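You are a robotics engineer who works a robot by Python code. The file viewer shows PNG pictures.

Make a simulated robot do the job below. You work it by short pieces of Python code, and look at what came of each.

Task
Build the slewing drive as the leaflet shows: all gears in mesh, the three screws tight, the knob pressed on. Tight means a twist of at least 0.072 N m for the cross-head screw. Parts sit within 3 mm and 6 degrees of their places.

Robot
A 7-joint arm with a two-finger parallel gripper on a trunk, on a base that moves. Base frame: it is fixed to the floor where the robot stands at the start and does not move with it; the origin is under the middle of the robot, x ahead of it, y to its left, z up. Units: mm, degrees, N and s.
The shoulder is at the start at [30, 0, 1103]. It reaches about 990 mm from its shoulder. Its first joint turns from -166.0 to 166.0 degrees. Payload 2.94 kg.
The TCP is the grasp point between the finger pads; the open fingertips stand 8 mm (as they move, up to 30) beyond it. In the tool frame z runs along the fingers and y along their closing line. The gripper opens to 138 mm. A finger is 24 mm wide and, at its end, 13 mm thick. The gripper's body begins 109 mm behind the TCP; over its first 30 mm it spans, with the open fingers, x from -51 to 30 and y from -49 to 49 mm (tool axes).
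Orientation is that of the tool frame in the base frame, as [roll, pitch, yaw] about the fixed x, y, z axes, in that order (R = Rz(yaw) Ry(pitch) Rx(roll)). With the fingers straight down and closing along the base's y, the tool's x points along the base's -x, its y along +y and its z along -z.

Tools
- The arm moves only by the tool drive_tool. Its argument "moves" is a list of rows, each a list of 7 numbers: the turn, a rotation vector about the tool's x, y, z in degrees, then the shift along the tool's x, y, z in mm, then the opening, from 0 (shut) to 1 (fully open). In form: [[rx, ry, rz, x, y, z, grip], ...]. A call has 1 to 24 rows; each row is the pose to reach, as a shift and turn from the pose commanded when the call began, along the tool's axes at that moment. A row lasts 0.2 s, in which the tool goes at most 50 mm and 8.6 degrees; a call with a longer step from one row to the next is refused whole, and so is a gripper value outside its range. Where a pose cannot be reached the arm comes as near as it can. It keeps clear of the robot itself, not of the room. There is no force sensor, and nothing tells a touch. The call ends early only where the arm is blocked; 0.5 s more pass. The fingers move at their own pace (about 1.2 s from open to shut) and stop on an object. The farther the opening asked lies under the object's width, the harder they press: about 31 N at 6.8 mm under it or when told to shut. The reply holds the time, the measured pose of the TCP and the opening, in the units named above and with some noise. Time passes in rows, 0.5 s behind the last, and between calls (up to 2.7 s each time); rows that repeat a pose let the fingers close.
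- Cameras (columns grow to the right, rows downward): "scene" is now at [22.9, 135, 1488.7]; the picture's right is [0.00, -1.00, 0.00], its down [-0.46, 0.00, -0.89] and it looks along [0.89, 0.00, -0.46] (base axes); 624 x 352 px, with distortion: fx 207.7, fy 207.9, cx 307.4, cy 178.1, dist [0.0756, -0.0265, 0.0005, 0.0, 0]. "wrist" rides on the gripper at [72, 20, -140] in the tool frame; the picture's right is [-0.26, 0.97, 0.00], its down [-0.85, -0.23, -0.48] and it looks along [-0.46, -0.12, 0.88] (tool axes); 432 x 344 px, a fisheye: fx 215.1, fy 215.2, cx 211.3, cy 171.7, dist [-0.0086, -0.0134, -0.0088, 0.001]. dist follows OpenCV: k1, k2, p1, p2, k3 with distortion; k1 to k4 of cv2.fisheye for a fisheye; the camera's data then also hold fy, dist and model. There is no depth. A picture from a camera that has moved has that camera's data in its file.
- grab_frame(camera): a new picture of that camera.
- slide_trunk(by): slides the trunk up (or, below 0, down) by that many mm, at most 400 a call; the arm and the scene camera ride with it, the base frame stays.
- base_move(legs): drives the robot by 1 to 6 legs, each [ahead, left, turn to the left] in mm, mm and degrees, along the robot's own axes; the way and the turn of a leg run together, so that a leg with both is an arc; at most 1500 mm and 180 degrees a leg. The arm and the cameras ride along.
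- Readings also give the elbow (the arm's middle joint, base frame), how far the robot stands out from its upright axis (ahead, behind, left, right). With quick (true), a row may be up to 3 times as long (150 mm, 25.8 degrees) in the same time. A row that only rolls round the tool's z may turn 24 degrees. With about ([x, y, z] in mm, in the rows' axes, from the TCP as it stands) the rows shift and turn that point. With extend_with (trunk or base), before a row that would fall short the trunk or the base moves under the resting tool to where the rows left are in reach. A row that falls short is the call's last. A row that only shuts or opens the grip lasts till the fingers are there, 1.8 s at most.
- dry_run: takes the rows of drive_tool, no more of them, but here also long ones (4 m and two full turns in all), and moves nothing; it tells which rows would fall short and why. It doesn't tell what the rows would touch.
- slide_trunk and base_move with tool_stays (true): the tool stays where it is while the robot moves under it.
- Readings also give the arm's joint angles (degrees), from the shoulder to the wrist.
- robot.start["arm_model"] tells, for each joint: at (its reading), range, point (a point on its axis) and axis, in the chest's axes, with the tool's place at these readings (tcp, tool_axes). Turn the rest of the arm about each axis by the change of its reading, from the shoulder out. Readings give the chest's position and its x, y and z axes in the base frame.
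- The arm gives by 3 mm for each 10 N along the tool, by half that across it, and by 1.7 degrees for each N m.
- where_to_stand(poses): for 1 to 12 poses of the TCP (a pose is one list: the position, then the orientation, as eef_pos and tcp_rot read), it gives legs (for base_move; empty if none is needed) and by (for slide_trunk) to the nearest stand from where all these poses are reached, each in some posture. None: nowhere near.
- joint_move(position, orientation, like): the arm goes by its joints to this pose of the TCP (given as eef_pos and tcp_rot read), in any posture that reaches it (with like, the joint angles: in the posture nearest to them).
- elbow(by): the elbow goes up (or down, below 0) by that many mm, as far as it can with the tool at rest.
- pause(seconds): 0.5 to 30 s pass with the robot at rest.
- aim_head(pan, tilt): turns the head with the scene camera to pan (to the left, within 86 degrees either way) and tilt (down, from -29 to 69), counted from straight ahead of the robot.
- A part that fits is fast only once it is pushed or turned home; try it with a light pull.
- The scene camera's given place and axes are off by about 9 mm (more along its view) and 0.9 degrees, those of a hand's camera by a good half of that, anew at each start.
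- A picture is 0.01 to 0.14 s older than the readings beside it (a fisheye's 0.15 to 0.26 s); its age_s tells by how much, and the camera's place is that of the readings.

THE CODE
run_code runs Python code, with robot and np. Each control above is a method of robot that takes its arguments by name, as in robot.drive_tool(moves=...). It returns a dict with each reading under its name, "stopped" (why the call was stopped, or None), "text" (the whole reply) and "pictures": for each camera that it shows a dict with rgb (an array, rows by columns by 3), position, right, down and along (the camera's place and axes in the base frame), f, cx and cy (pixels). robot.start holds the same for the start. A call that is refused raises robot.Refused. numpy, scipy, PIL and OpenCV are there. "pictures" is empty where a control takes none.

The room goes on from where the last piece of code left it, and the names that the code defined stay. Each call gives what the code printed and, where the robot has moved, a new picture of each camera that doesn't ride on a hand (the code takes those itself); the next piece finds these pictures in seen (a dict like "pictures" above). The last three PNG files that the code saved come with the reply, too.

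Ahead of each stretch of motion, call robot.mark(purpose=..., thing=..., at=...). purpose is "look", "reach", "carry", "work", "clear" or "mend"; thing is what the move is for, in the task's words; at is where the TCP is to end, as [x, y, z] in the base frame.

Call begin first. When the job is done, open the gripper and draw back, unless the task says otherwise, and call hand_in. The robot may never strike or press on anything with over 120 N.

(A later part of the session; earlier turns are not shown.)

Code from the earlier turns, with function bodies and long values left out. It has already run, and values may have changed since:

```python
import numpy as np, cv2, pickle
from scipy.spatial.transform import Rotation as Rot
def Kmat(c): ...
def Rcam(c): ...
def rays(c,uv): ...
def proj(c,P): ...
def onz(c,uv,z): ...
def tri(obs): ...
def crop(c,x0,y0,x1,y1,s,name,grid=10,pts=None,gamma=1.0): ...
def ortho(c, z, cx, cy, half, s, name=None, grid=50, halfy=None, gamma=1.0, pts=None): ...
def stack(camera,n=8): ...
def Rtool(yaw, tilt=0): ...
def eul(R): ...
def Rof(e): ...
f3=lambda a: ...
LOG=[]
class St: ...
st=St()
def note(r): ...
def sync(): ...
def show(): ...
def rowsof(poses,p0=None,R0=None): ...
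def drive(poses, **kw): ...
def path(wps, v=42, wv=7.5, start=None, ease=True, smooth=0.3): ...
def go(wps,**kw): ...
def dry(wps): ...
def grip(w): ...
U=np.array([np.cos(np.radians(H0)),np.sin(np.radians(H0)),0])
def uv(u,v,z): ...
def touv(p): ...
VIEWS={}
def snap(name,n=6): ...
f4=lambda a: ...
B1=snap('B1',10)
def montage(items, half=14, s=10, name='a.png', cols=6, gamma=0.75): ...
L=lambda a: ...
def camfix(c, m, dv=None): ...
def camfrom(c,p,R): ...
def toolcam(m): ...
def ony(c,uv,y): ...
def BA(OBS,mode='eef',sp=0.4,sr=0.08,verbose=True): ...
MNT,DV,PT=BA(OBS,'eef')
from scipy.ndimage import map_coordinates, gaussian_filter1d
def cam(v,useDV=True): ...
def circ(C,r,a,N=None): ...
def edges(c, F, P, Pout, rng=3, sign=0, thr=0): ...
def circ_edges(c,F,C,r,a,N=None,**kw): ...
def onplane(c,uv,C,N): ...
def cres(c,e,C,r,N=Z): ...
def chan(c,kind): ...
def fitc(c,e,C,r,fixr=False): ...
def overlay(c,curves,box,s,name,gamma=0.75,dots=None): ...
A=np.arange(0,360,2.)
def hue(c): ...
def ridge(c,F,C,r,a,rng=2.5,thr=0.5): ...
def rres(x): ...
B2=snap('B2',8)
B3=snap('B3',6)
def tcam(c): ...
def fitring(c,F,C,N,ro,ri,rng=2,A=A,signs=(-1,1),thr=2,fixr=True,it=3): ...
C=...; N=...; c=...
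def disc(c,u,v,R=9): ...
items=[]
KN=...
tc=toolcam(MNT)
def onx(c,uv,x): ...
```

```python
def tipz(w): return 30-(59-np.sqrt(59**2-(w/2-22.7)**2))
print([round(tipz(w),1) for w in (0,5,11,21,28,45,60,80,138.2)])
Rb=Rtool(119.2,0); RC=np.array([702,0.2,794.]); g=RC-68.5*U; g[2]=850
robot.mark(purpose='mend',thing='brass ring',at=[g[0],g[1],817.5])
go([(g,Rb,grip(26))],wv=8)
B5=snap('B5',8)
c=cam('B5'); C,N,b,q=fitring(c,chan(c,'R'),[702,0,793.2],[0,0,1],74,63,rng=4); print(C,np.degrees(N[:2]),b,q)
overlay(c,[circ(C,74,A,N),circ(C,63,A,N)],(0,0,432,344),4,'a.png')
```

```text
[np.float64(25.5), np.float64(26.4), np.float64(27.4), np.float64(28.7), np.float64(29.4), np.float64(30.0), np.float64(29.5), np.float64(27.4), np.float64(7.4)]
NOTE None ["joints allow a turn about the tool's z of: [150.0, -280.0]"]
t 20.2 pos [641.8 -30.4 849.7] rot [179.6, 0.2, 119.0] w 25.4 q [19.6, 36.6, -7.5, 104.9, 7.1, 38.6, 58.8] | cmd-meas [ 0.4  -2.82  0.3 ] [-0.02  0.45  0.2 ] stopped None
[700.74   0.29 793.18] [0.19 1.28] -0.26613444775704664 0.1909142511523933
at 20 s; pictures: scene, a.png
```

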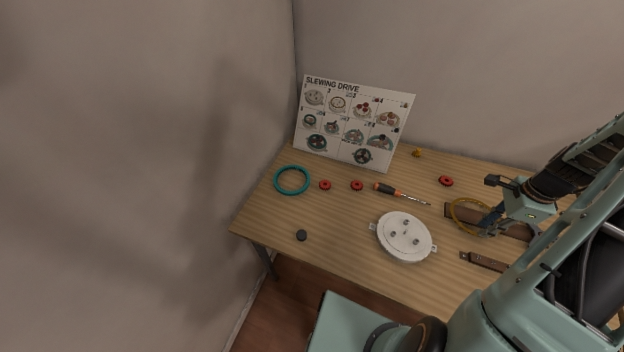

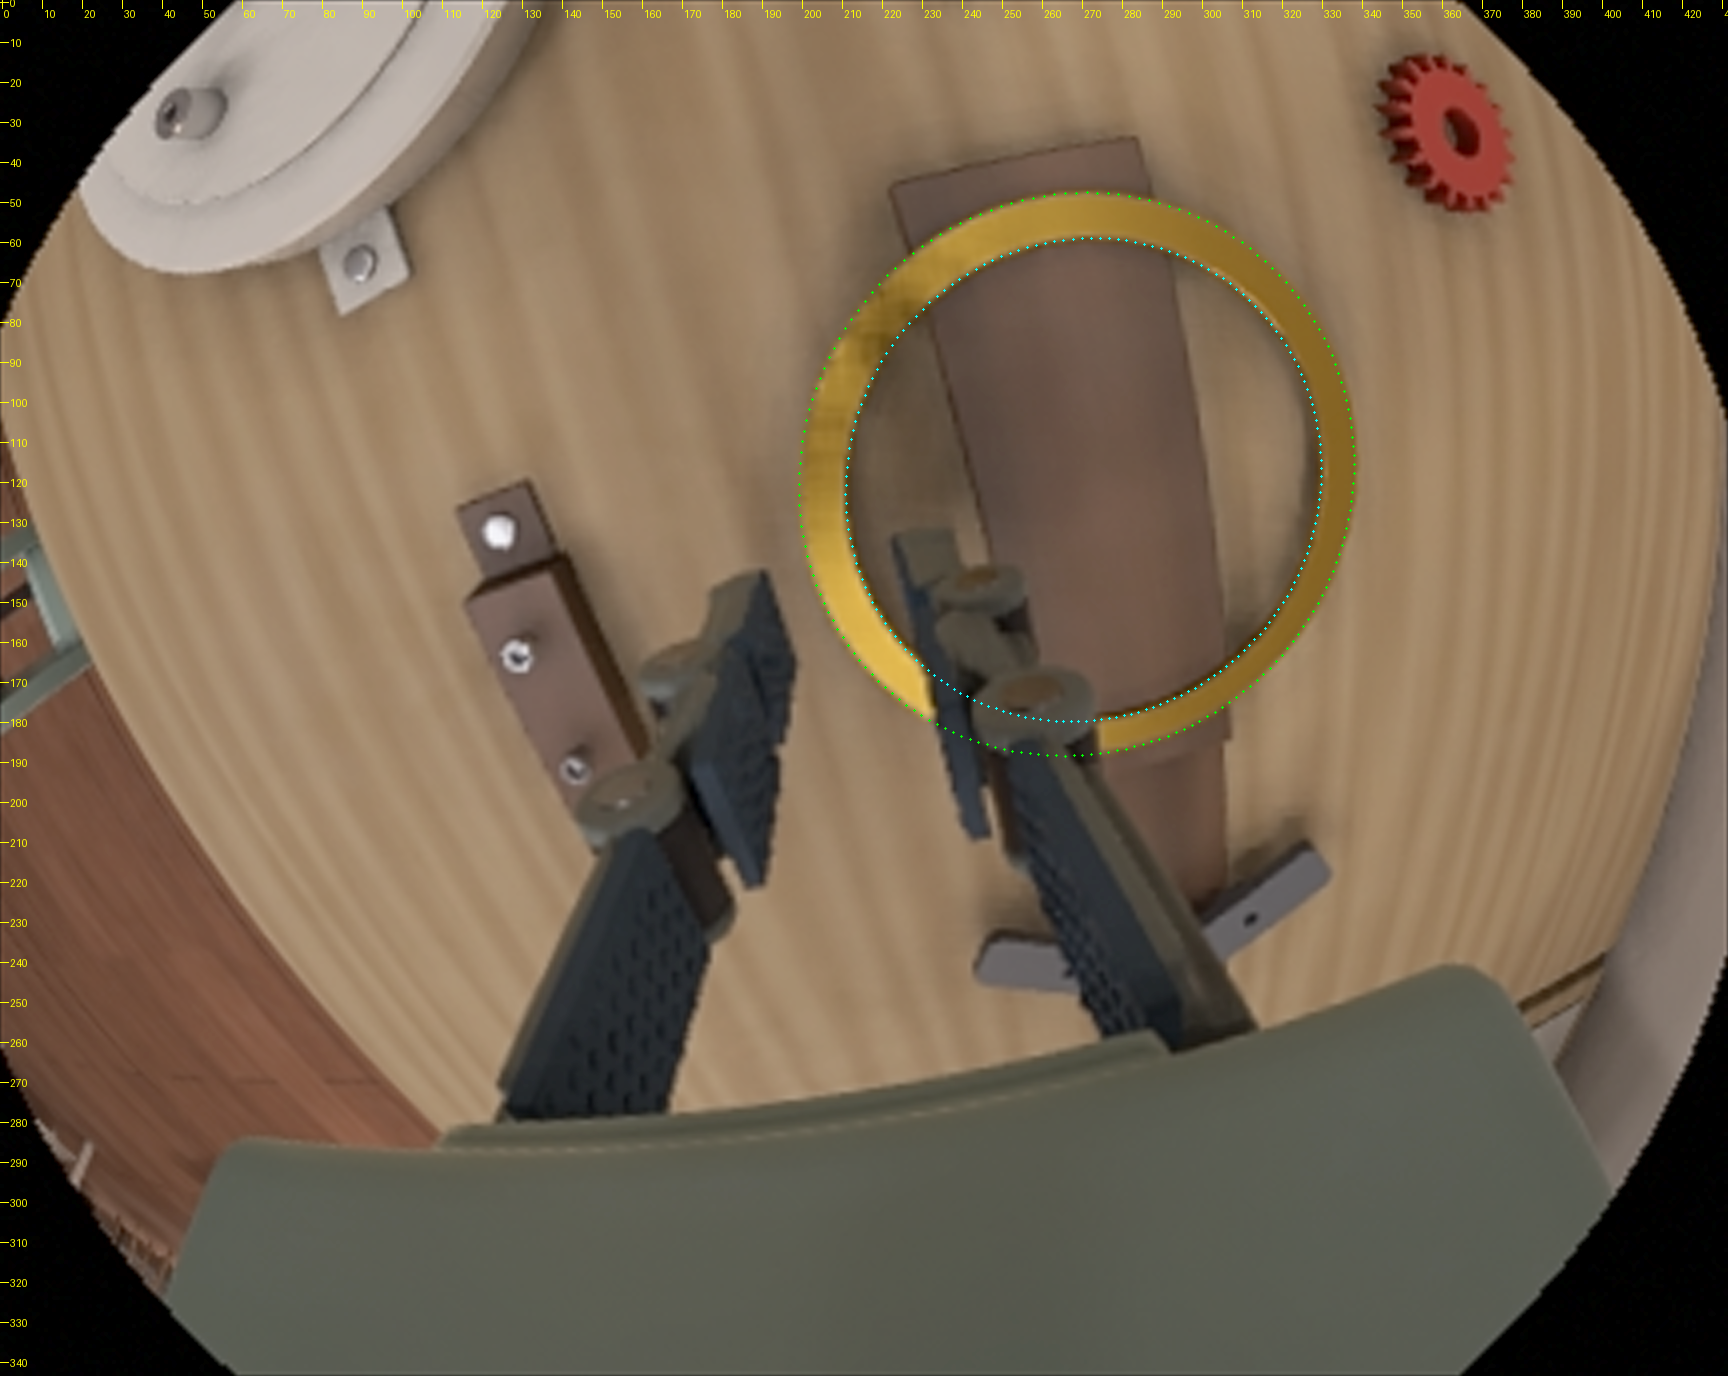

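```python
# undo the earlier re-sync of my book-kept command pose
dR=Rot.from_rotvec(np.radians([0.11,-0.4,-0.2])).as_matrix()
pB1=B1['p']; st.cp=B1['cp']+dR@(st.cp-pB1); st.cR=dR@st.cR; show()
g=np.array([701.2,0.3,0])-68.5*U; g[2]=817.5
go([(g,Rb,grip(22))],v=14)
drive([(g,Rb,0)])
B6=snap('B6',8)
c=tcam(B6); C,N,b,q=fitring(c,chan(c,'R'),[0,68.5,24],[0,0,1],74,63,rng=3); print(C,np.degrees(N[:2]),b,q)
overlay(c,[circ(C,74,A,N),circ(C,63,A,N)],(150,30,380,230),6,'a.png')
```

```text
t 20.2 pos [641.8 -30.4 849.7] rot [179.6, 0.2, 119.0] w 25.4 q [19.6, 36.6, -7.5, 104.9, 7.1, 38.6, 58.8] | cmd-meas [ 0.39 -1.22 -0.65] [ 0.09  0.05 -0.  ] stopped None
NOTE None ["joints allow a turn about the tool's z of: [160.0, -280.0]"]
t 21.3 pos [641.8 -32.8 817.3] rot [179.6, 0.2, 119.0] w 21.8 q [20.1, 40.2, -7.1, 105.0, 7.9, 34.9, 58.1] | cmd-meas [-0.4  -0.32  0.2 ] [-0.02  0.45  0.2 ] stopped None
NOTE None ["joints allow a turn about the tool's z of: [160.0, -280.0]"]
t 22.1 pos [641.9 -32.7 817.6] rot [-179.8, -0.1, 118.8] w 12.0 q [20.1, 40.4, -7.1, 104.6, 7.8, 35.6, 58.2] | cmd-meas [-0.5  -0.42 -0.1 ] [ 0.01 -0.22  0.4 ] stopped None
[-1.45 67.82 25.03] [-0.79 -0.78] -0.21528194945135906 0.16551324303258147
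at 22 s; pictures: scene, a.png
```

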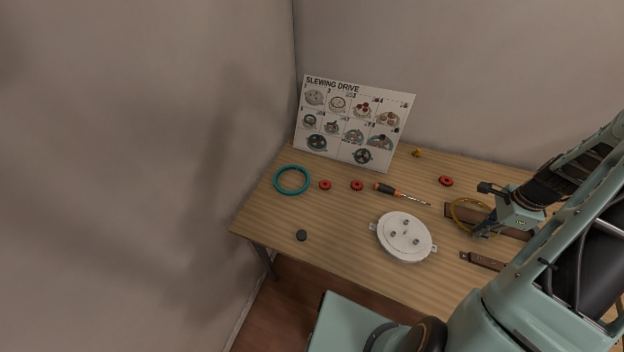

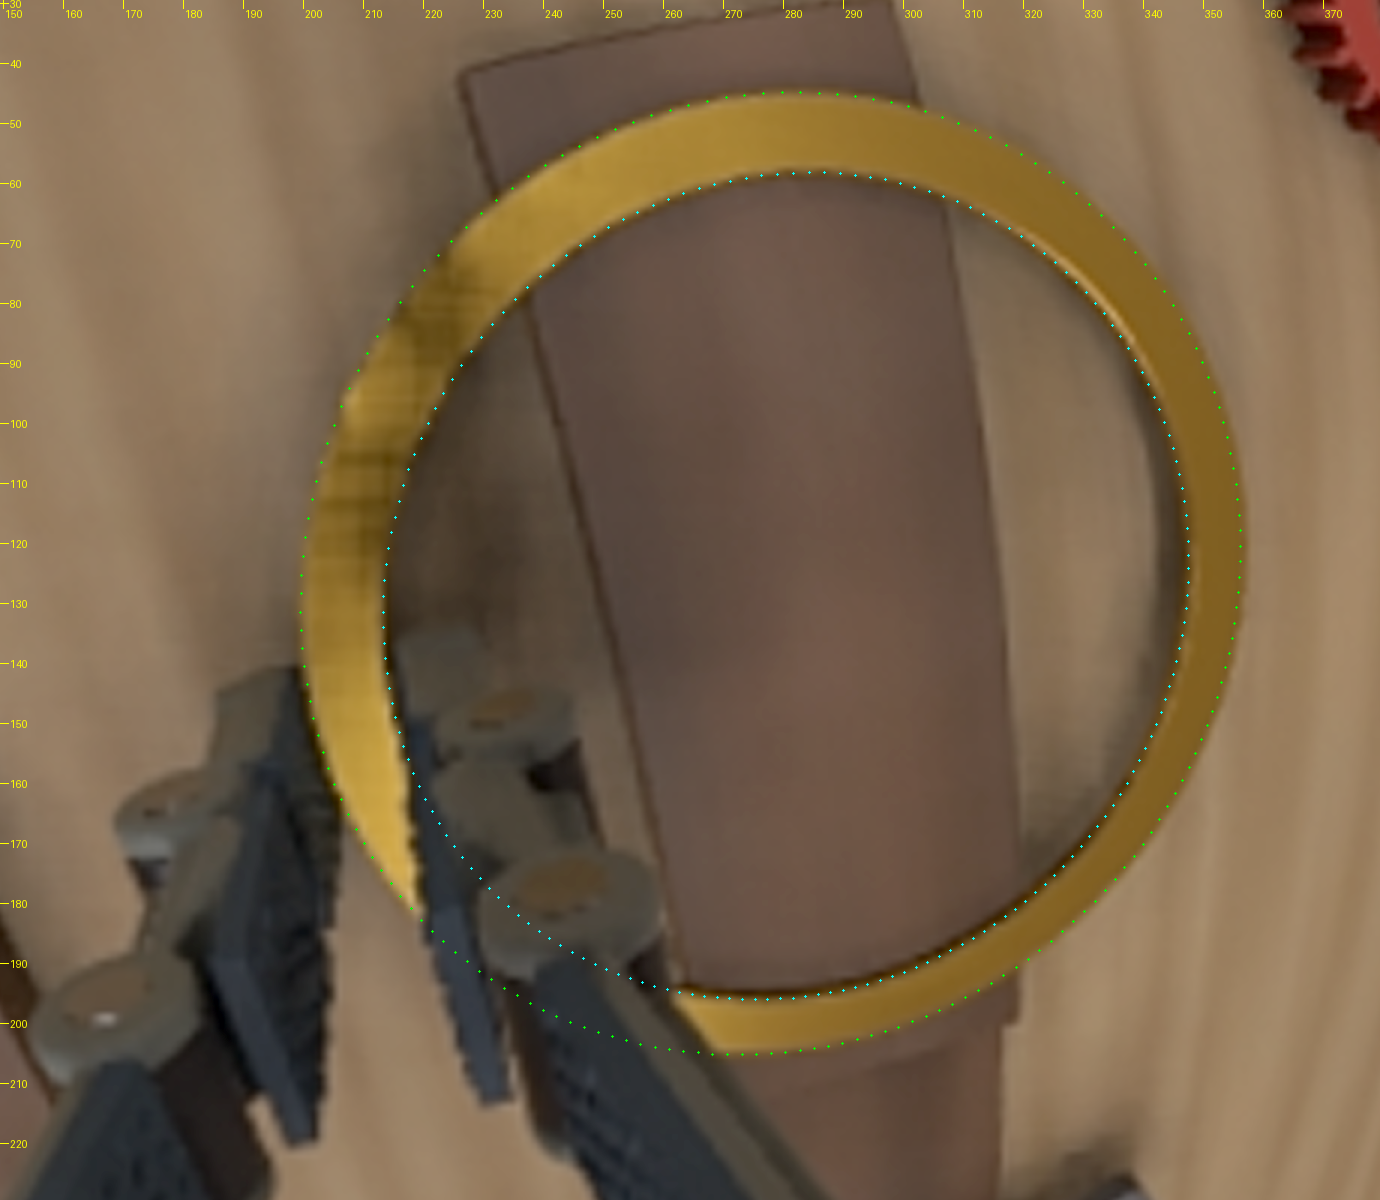

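```python
HC=np.array([458.2,101.2,806.])
h=HC-68*U
robot.mark(purpose='carry',thing='brass ring',at=[h[0],h[1],838])
go([(g+[0,0,30],Rb,0)],v=12)
B7=snap('B7',8)
c=tcam(B7); C,N,b,q=fitring(c,chan(c,'R'),C,N,74,63,rng=4); print(C,np.degrees(N[:2]),b,q)
overlay(c,[circ(C,74,A,N),circ(C,63,A,N)],(150,30,380,230),6,'a.png')
```

```text
NOTE None ["joints allow a turn about the tool's z of: [160.0, -280.0]"]
t 23.5 pos [641.3 -32.9 846.7] rot [-179.9, 0.0, 118.8] w 0.1 q [19.5, 37.0, -7.8, 104.7, 7.4, 38.9, 58.5] | cmd-meas [ 0.1  -0.22  0.8 ] [ 0.05 -0.09  0.4 ] stopped None
[ 0.94 66.58 35.31] [-16.03   4.41] -0.10274753624684849 0.24455794318703797
at 24 s; pictures: scene, a.png
```

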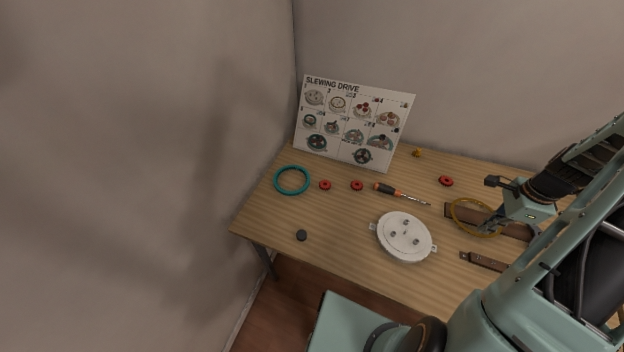

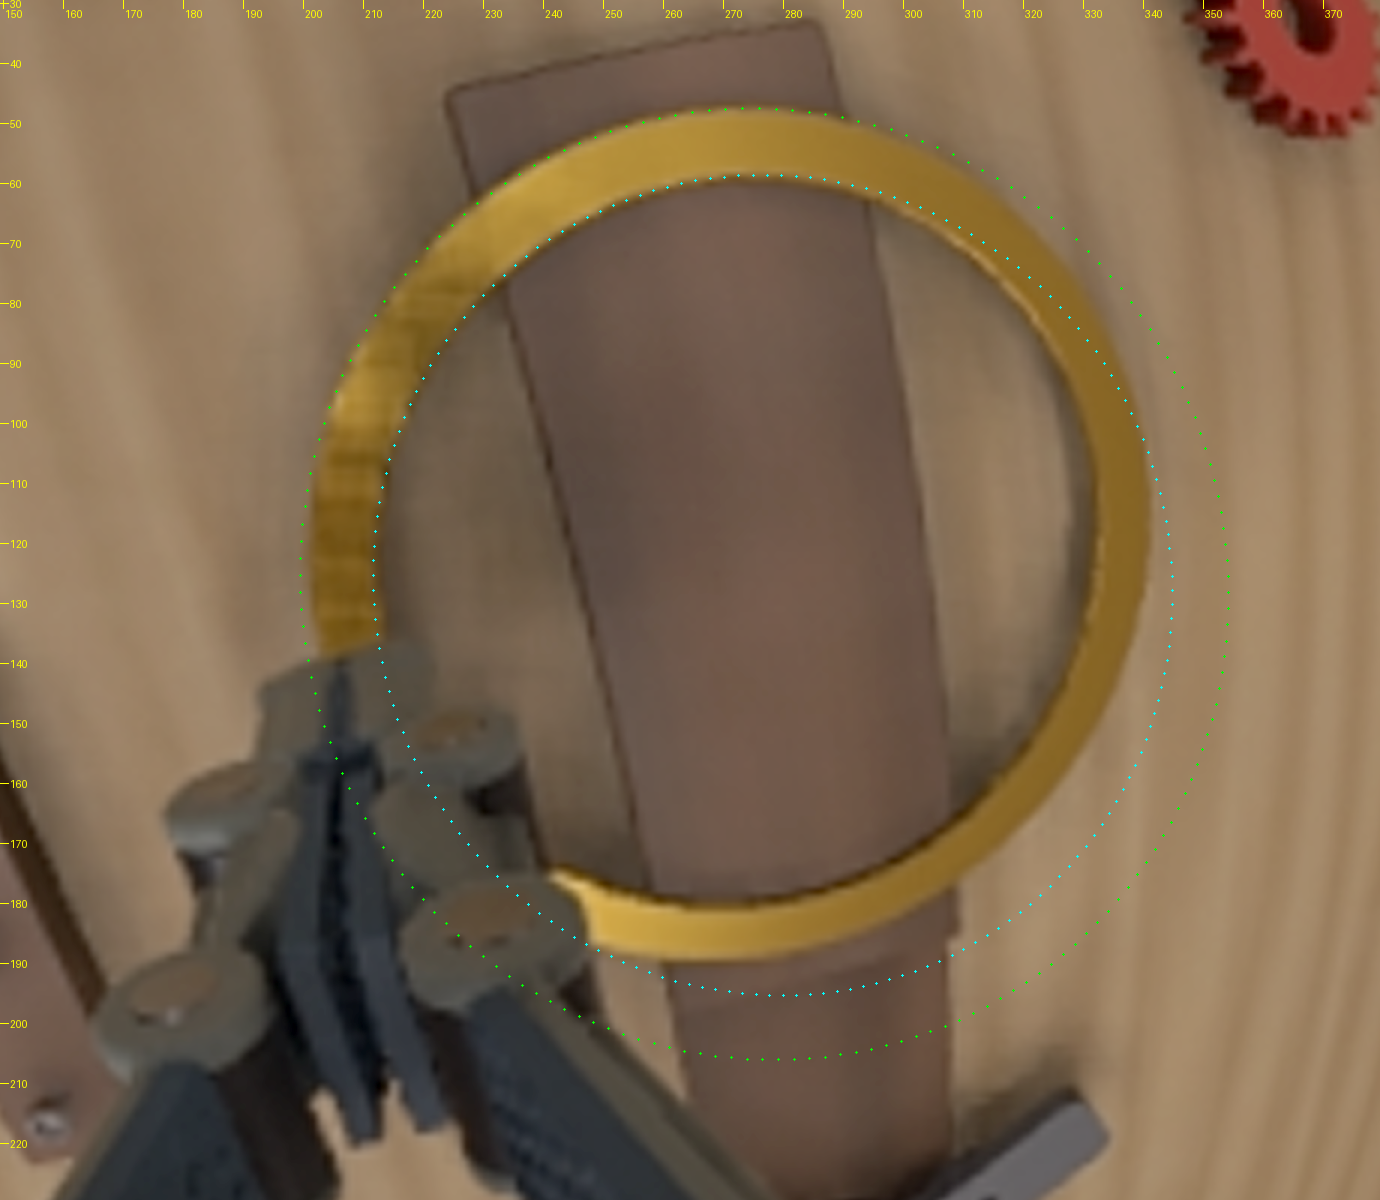

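```python
c=cam('B7'); C,N,b,q=fitring(c,chan(c,'R'),[701,0,793.2],[0,0,1],74,63,rng=4); print(C,np.degrees(N[:2]),b,q)
g=np.array([C[0],C[1],812.])
robot.mark(purpose='mend',thing='brass ring',at=g.tolist())
go([(g+[0,0,28],Rb,grip(86)),(g,Rb,grip(88))],v=18)
B8=snap('B8',8)
c=tcam(B8); C,N,b,q=fitring(c,chan(c,'R'),[0,0,19],[0,0,1],74,63,rng=3); print(C,np.degrees(N[:2]),b,q)
overlay(c,[circ(C,74,A,N),circ(C,63,A,N)],(70,40,350,260),5.5,'a.png')
```

```text
[701.08  -2.09 792.17] [0.02 1.16] -0.2574308360582635 0.20205410270855764
NOTE None ["joints allow a turn about the tool's z of: [140.0, -280.0]"]
t 25.3 pos [700.1  -2.  812.3] rot [-179.6, 0.0, 119.1] w 87.0 q [17.4, 48.1, -7.7, 89.8, 8.2, 43.0, 61.5] | cmd-meas [ 0.98 -0.09 -0.3 ] [ 0.19 -0.35  0.1 ] stopped None
[ 0.16  1.06 18.43] [-0.14  0.42] -0.15211698858738895 0.11908795520155449
at 25 s; pictures: scene, a.png
```

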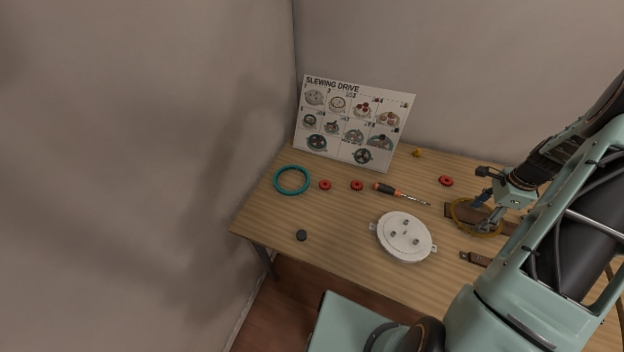

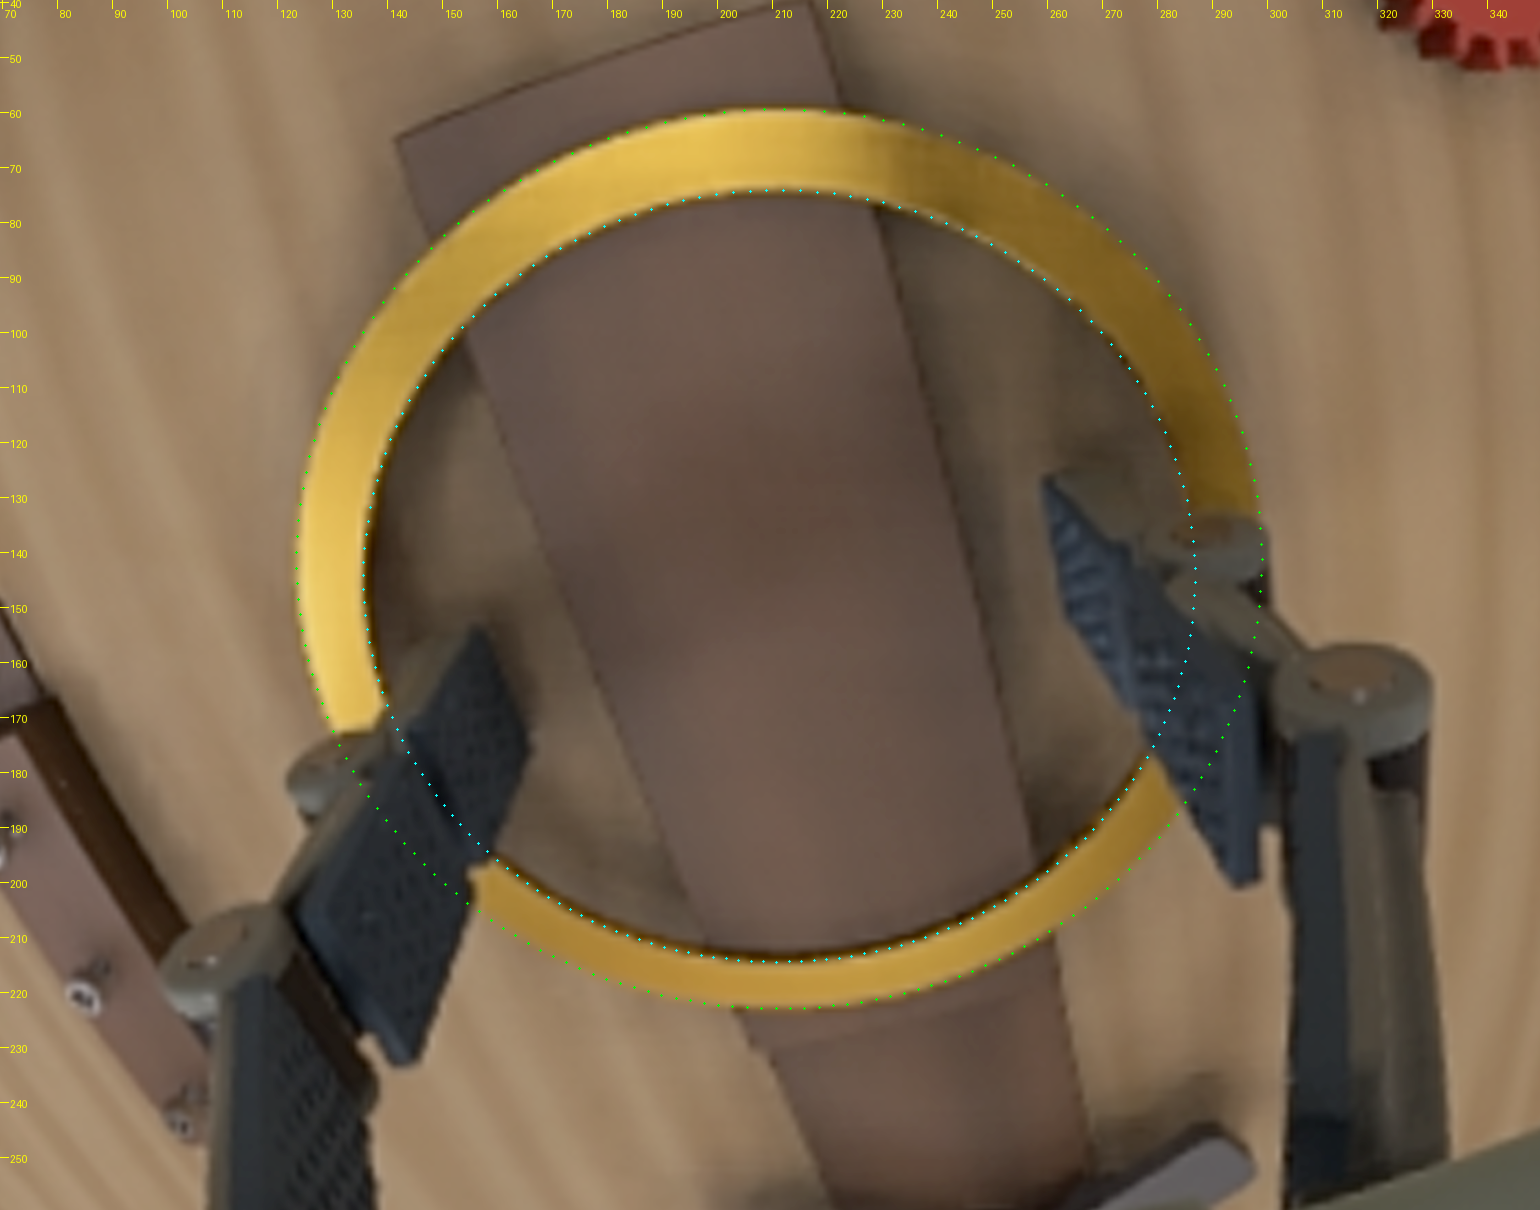

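```python
drive([(g,Rb,grip(107))])
B9=snap('B9',8)
c=tcam(B9); C,N,b,q=fitring(c,chan(c,'R'),C,N,74,63,rng=3); print(C,np.degrees(N[:2]),b,q)
overlay(c,[circ(C,74,A,N),circ(C,63,A,N)],(70,40,350,260),5.5,'a.png')
```

```text
NOTE None ["joints allow a turn about the tool's z of: [140.0, -280.0]"]
t 25.9 pos [700.   -1.7 812.1] rot [-179.6, 0.0, 119.1] w 107.0 q [17.4, 48.1, -7.7, 89.8, 8.2, 43.0, 61.5] | cmd-meas [ 1.08 -0.39 -0.1 ] [ 0.19 -0.35  0.1 ] stopped None
[-0.41 -0.46 15.69] [-0.44  0.28] -0.16629439349825154 0.1318099806716309
at 26 s; pictures: scene, a.png
```

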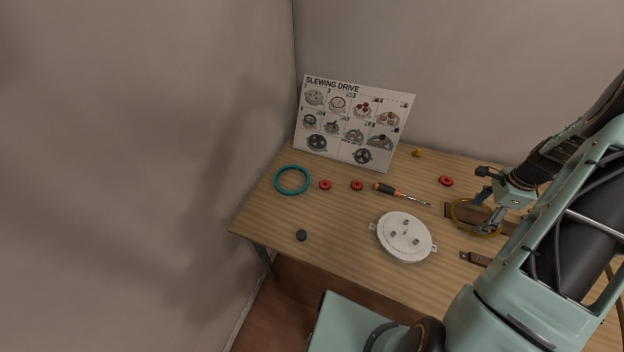

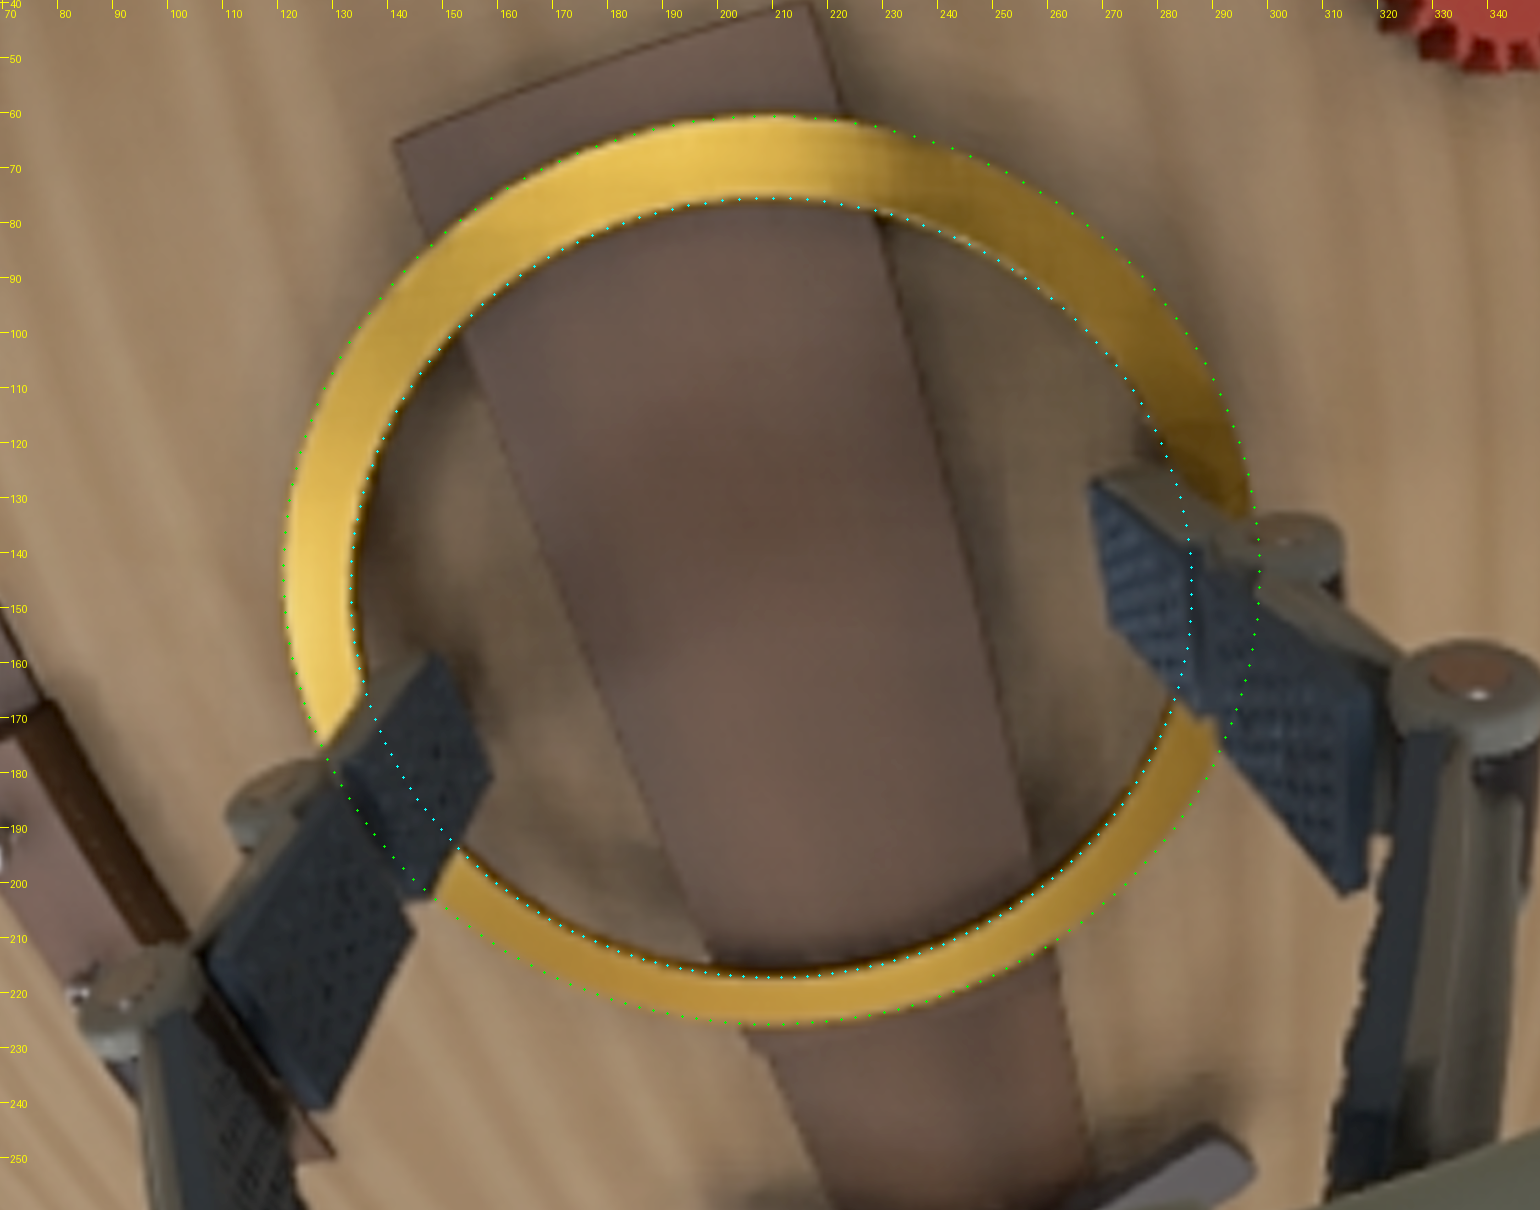

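```python
robot.mark(purpose='carry',thing='brass ring',at=[458.2,101.2,833])
gw=grip(107); Rh=Rtool(149.2,0)
go([(g+[0,0,22],Rb,gw)],v=10)
B10=snap('B10',6)
c=tcam(B10); C,N,b,q=fitring(c,chan(c,'R'),C,N,74,63,rng=3); print(C,np.degrees(N[:2]),b,q)
if q<0.2 and abs(C[2]-15.7)<2:
    go([(g+[-30,12,52],Rb,gw),(np.array([470,96,866.]),Rh,gw),(np.array([458.2,101.2,848.]),Rh,gw)],v=30,wv=6)
    B11=snap('B11',8)
    c=tcam(B11); C,N,b,q=fitring(c,chan(c,'R'),C,N,74,63,rng=3); print(C,np.degrees(N[:2]),b,q)
overlay(c,[circ(C,74,A,N),circ(C,63,A,N)],(70,20,350,260),5.5,'a.png',gamma=1)
```

```text
NOTE None ["joints allow a turn about the tool's z of: [140.0, -280.0]"]
t 27.0 pos [701.6  -3.2 834. ] rot [-179.6, 0.0, 119.1] w 107.0 q [17.2, 45.8, -8.1, 89.8, 8.0, 45.2, 61.6] | cmd-meas [-0.52  1.11  0.  ] [ 0.19 -0.35  0.1 ] stopped None
[ 3.03 -0.17 24.74] [-16.72  -1.  ] 0.20844271580297274 0.2805315798409334
at 27 s; pictures: scene, a.png
```

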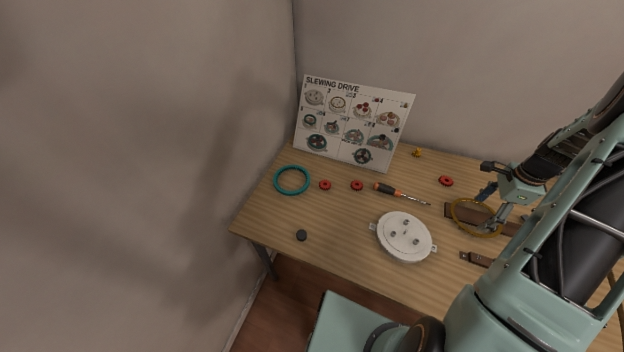

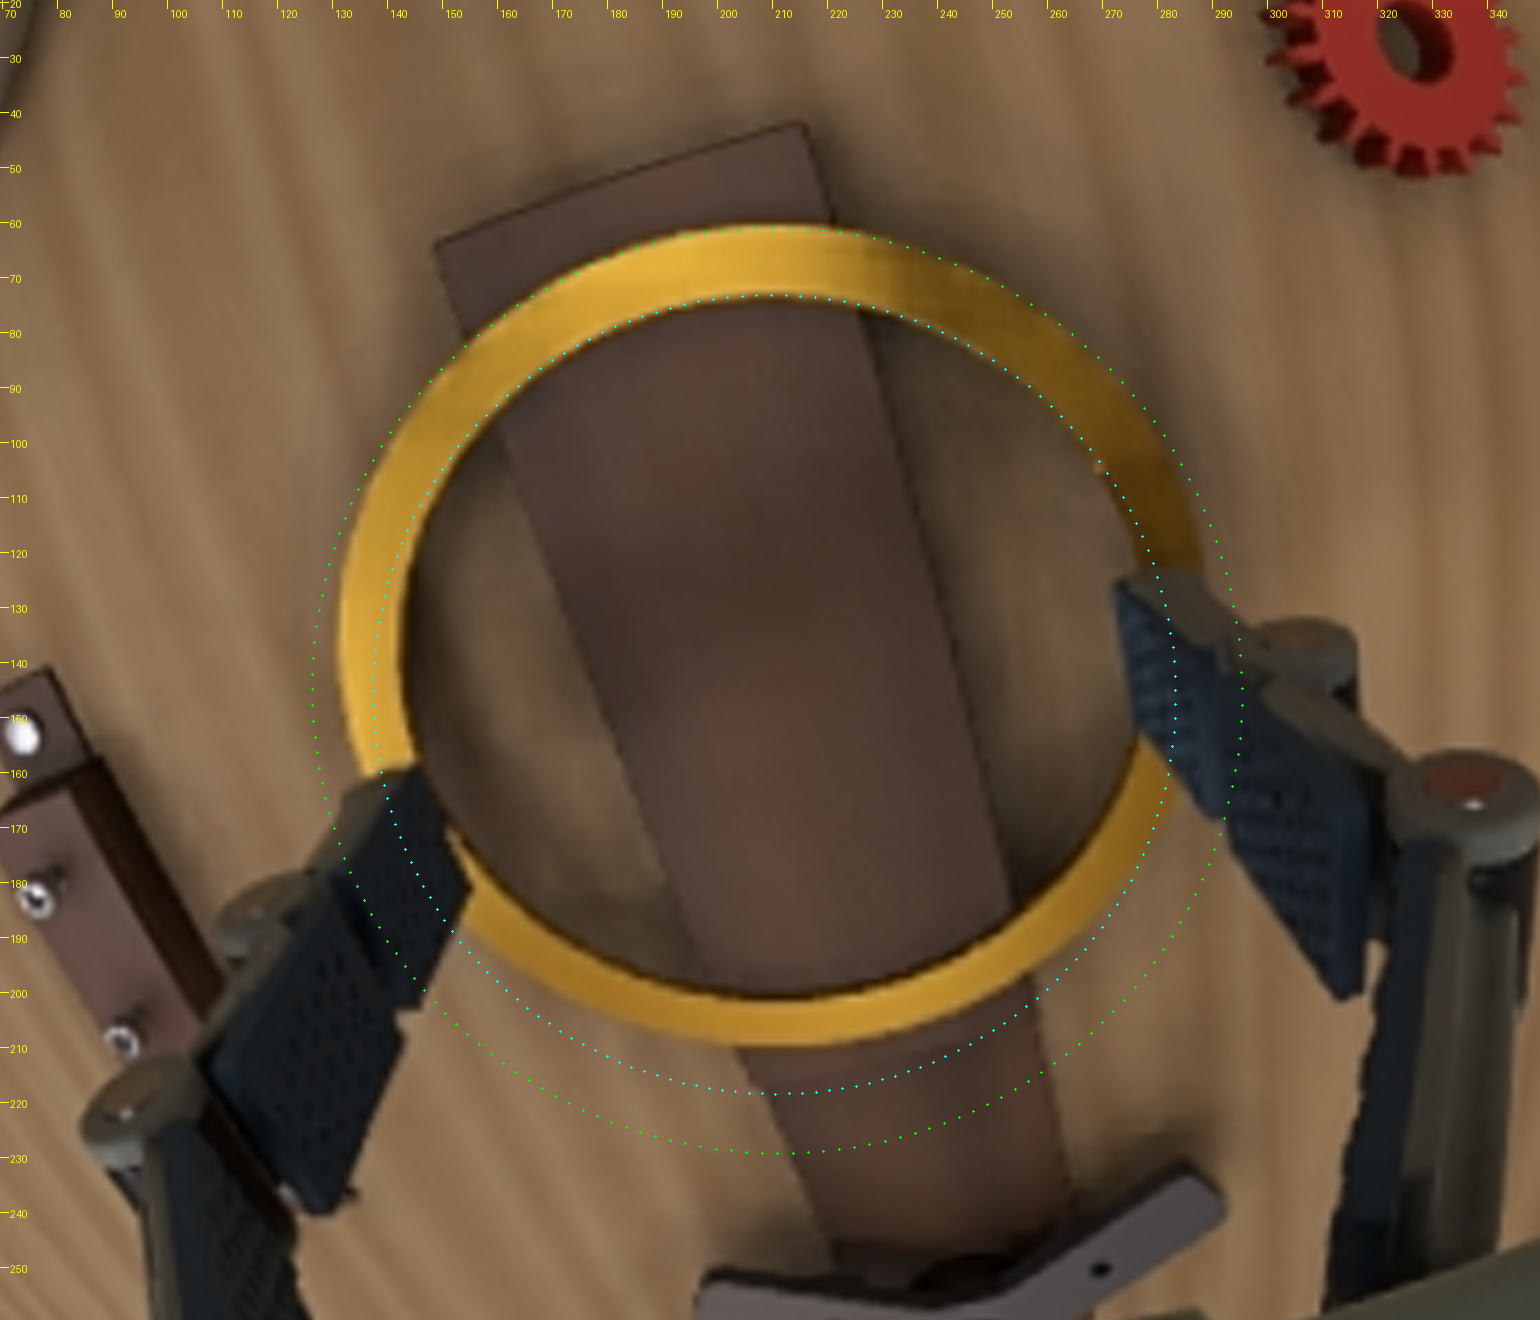

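```python
c=cam('B10'); C,N,b,q=fitring(c,chan(c,'R'),[701,-2,793.2],[0,0,1],74,63,rng=4); print(C,np.degrees(N[:2]),b,q)
assert q<0.25
g=np.array([C[0],C[1],811.3])-68.0*U
robot.mark(purpose='mend',thing='brass ring',at=g.tolist())
P1=path([(g+[0,0,24],Rb,grip(22))],v=16)
drive(P1+path([(g,Rb,grip(22))],v=12,start=P1[-1]))
drive([(g,Rb,0)])
B11=snap('B11',6)
c=tcam(B11); C,N,b,q=fitring(c,chan(c,'R'),[0,68,18],[0,0,1],74,63,rng=3); print(C,np.degrees(N[:2]),b,q)
drive([(g+[0,0,3],Rb,0),(g+[0,0,7],Rb,0)])
B12=snap('B12',6)
c=tcam(B12); C,N,b,q=fitring(c,chan(c,'R'),C,N,74,63,rng=4); print(C,np.degrees(N[:2]),b,q)
overlay(c,[circ(C,74,A,N),circ(C,63,A,N)],(150,30,380,230),6,'a.png')
```

```text
[701.7   -3.06 794.38] [-0.05  0.09] -0.1626032944936312 0.12350642209948828
NOTE None ["joints allow a turn about the tool's z of: [160.0, -280.0]"]
t 29.0 pos [641.9 -37.1 813.2] rot [179.8, 0.2, 119.0] w 21.6 q [20.0, 41.0, -7.8, 104.8, 8.9, 34.6, 56.9] | cmd-meas [ 0.44  0.86 -1.9 ] [0.08 0.27 0.2 ] stopped None
NOTE None ["joints allow a turn about the tool's z of: [160.0, -280.0]"]
t 29.8 pos [641.7 -36.9 813. ] rot [179.9, 0.2, 119.1] w 11.3 q [20.0, 41.0, -7.8, 104.9, 8.9, 34.5, 56.8] | cmd-meas [ 0.64  0.66 -1.7 ] [0.13 0.18 0.1 ] stopped None
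[-1.13 67.78 19.3 ] [-0.67 -1.18] -0.2358281967866169 0.18803221867810777
NOTE None ["joints allow a turn about the tool's z of: [160.0, -280.0]"]
t 30.8 pos [643.2 -36.7 819.3] rot [-180.0, 0.0, 119.0] w 11.3 q [19.8, 40.3, -8.0, 104.6, 8.7, 35.6, 57.0] | cmd-meas [-0.86  0.46 -1.  ] [ 0.  -0.   0.2] stopped None
[-1.21 67.8  19.35] [-0.53 -1.18] -0.193544965049765 0.18495644728256638
at 31 s; pictures: scene, a.png
```

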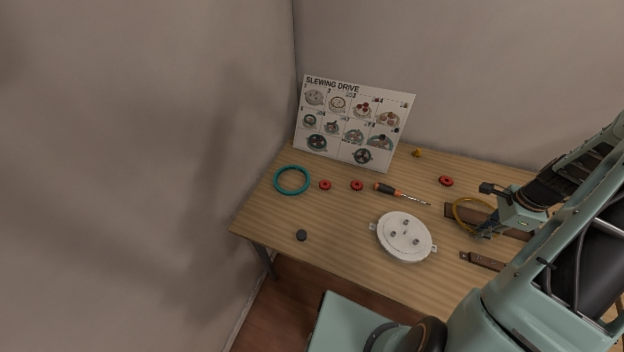

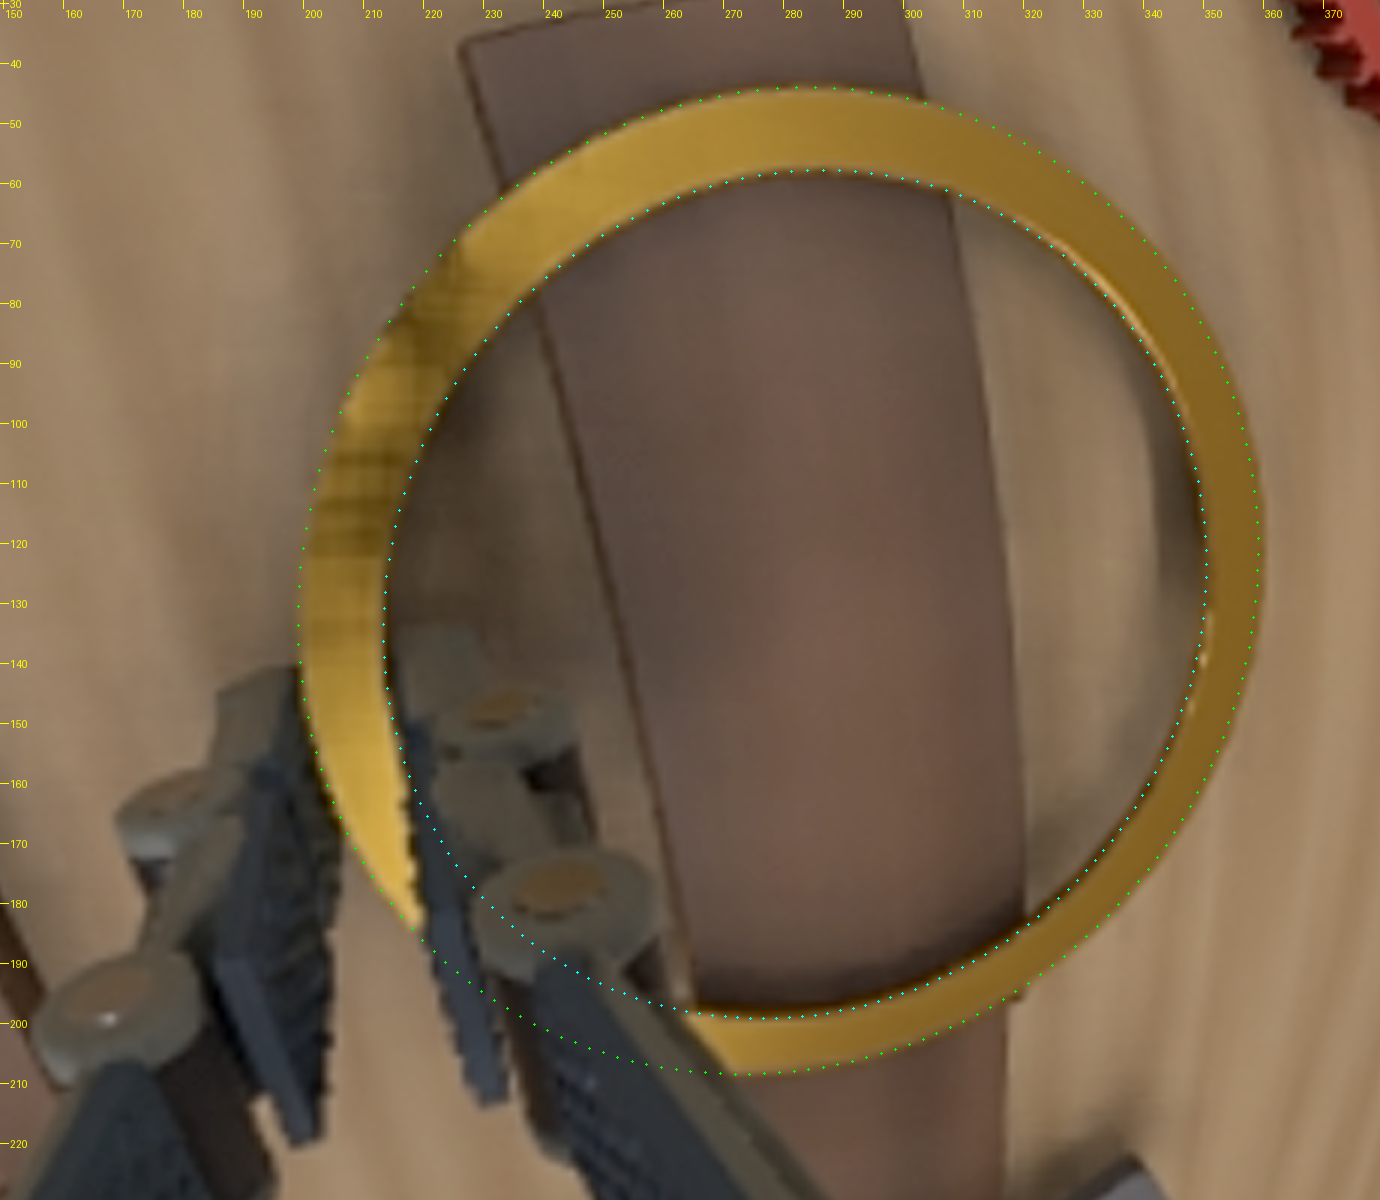

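```python
for ch,r_ in LOG[-4:]: print(r_['t'],r_['eef_pos'],r_['chest position'],r_['chest axes'][2])
RINGT=C.copy(); RINGN=N.copy()
HC=np.array([458.2,101.2,0.])
h=HC-Rb@RINGT; h[2]=848
robot.mark(purpose='carry',thing='brass ring',at=[h[0],h[1],838])
go([(g+[-10,5,48],Rb,0),(h+[15,-8,20],Rb,0),(h,Rb,0)],v=26)
B13=snap('B13',8)
c=tcam(B13); C,N,b,q=fitring(c,chan(c,'yellow'),RINGT,RINGN,74,63,rng=4); print(C,np.degrees(N[:2]),b,q)
overlay(c,[circ(C,74,A,N),circ(C,63,A,N)],(150,10,400,230),6,'a.png',gamma=1)
```

```text
27.0 [701.6, -3.2, 834.0] [126.6, -76.8, 1102.5] [0.0, 0.0, 1.0]
29.0 [641.9, -37.1, 813.2] [126.6, -76.8, 1102.5] [0.0, 0.0, 1.0]
29.8 [641.7, -36.9, 813.0] [126.6, -76.8, 1102.5] [0.0, 0.0, 1.0]
30.8 [643.2, -36.7, 819.3] [126.6, -76.8, 1102.5] [0.0, 0.0, 1.0]
NOTE None ["joints allow a turn about the tool's z of: [150.0, -330.0]"]
t 34.0 pos [396.6  68.8 848.2] rot [-179.8, 0.0, 118.9] w 11.3 q [-5.7, 16.2, -6.9, 145.3, 6.2, 19.0, 83.3] | cmd-meas [ 1.83  0.37 -0.2 ] [ 0.1  -0.17  0.3 ] stopped None
[-1.57 68.04 20.76] [-0.35  0.31] 0.2503878021955491 0.2898905701057052
at 34 s; pictures: scene, a.png
```

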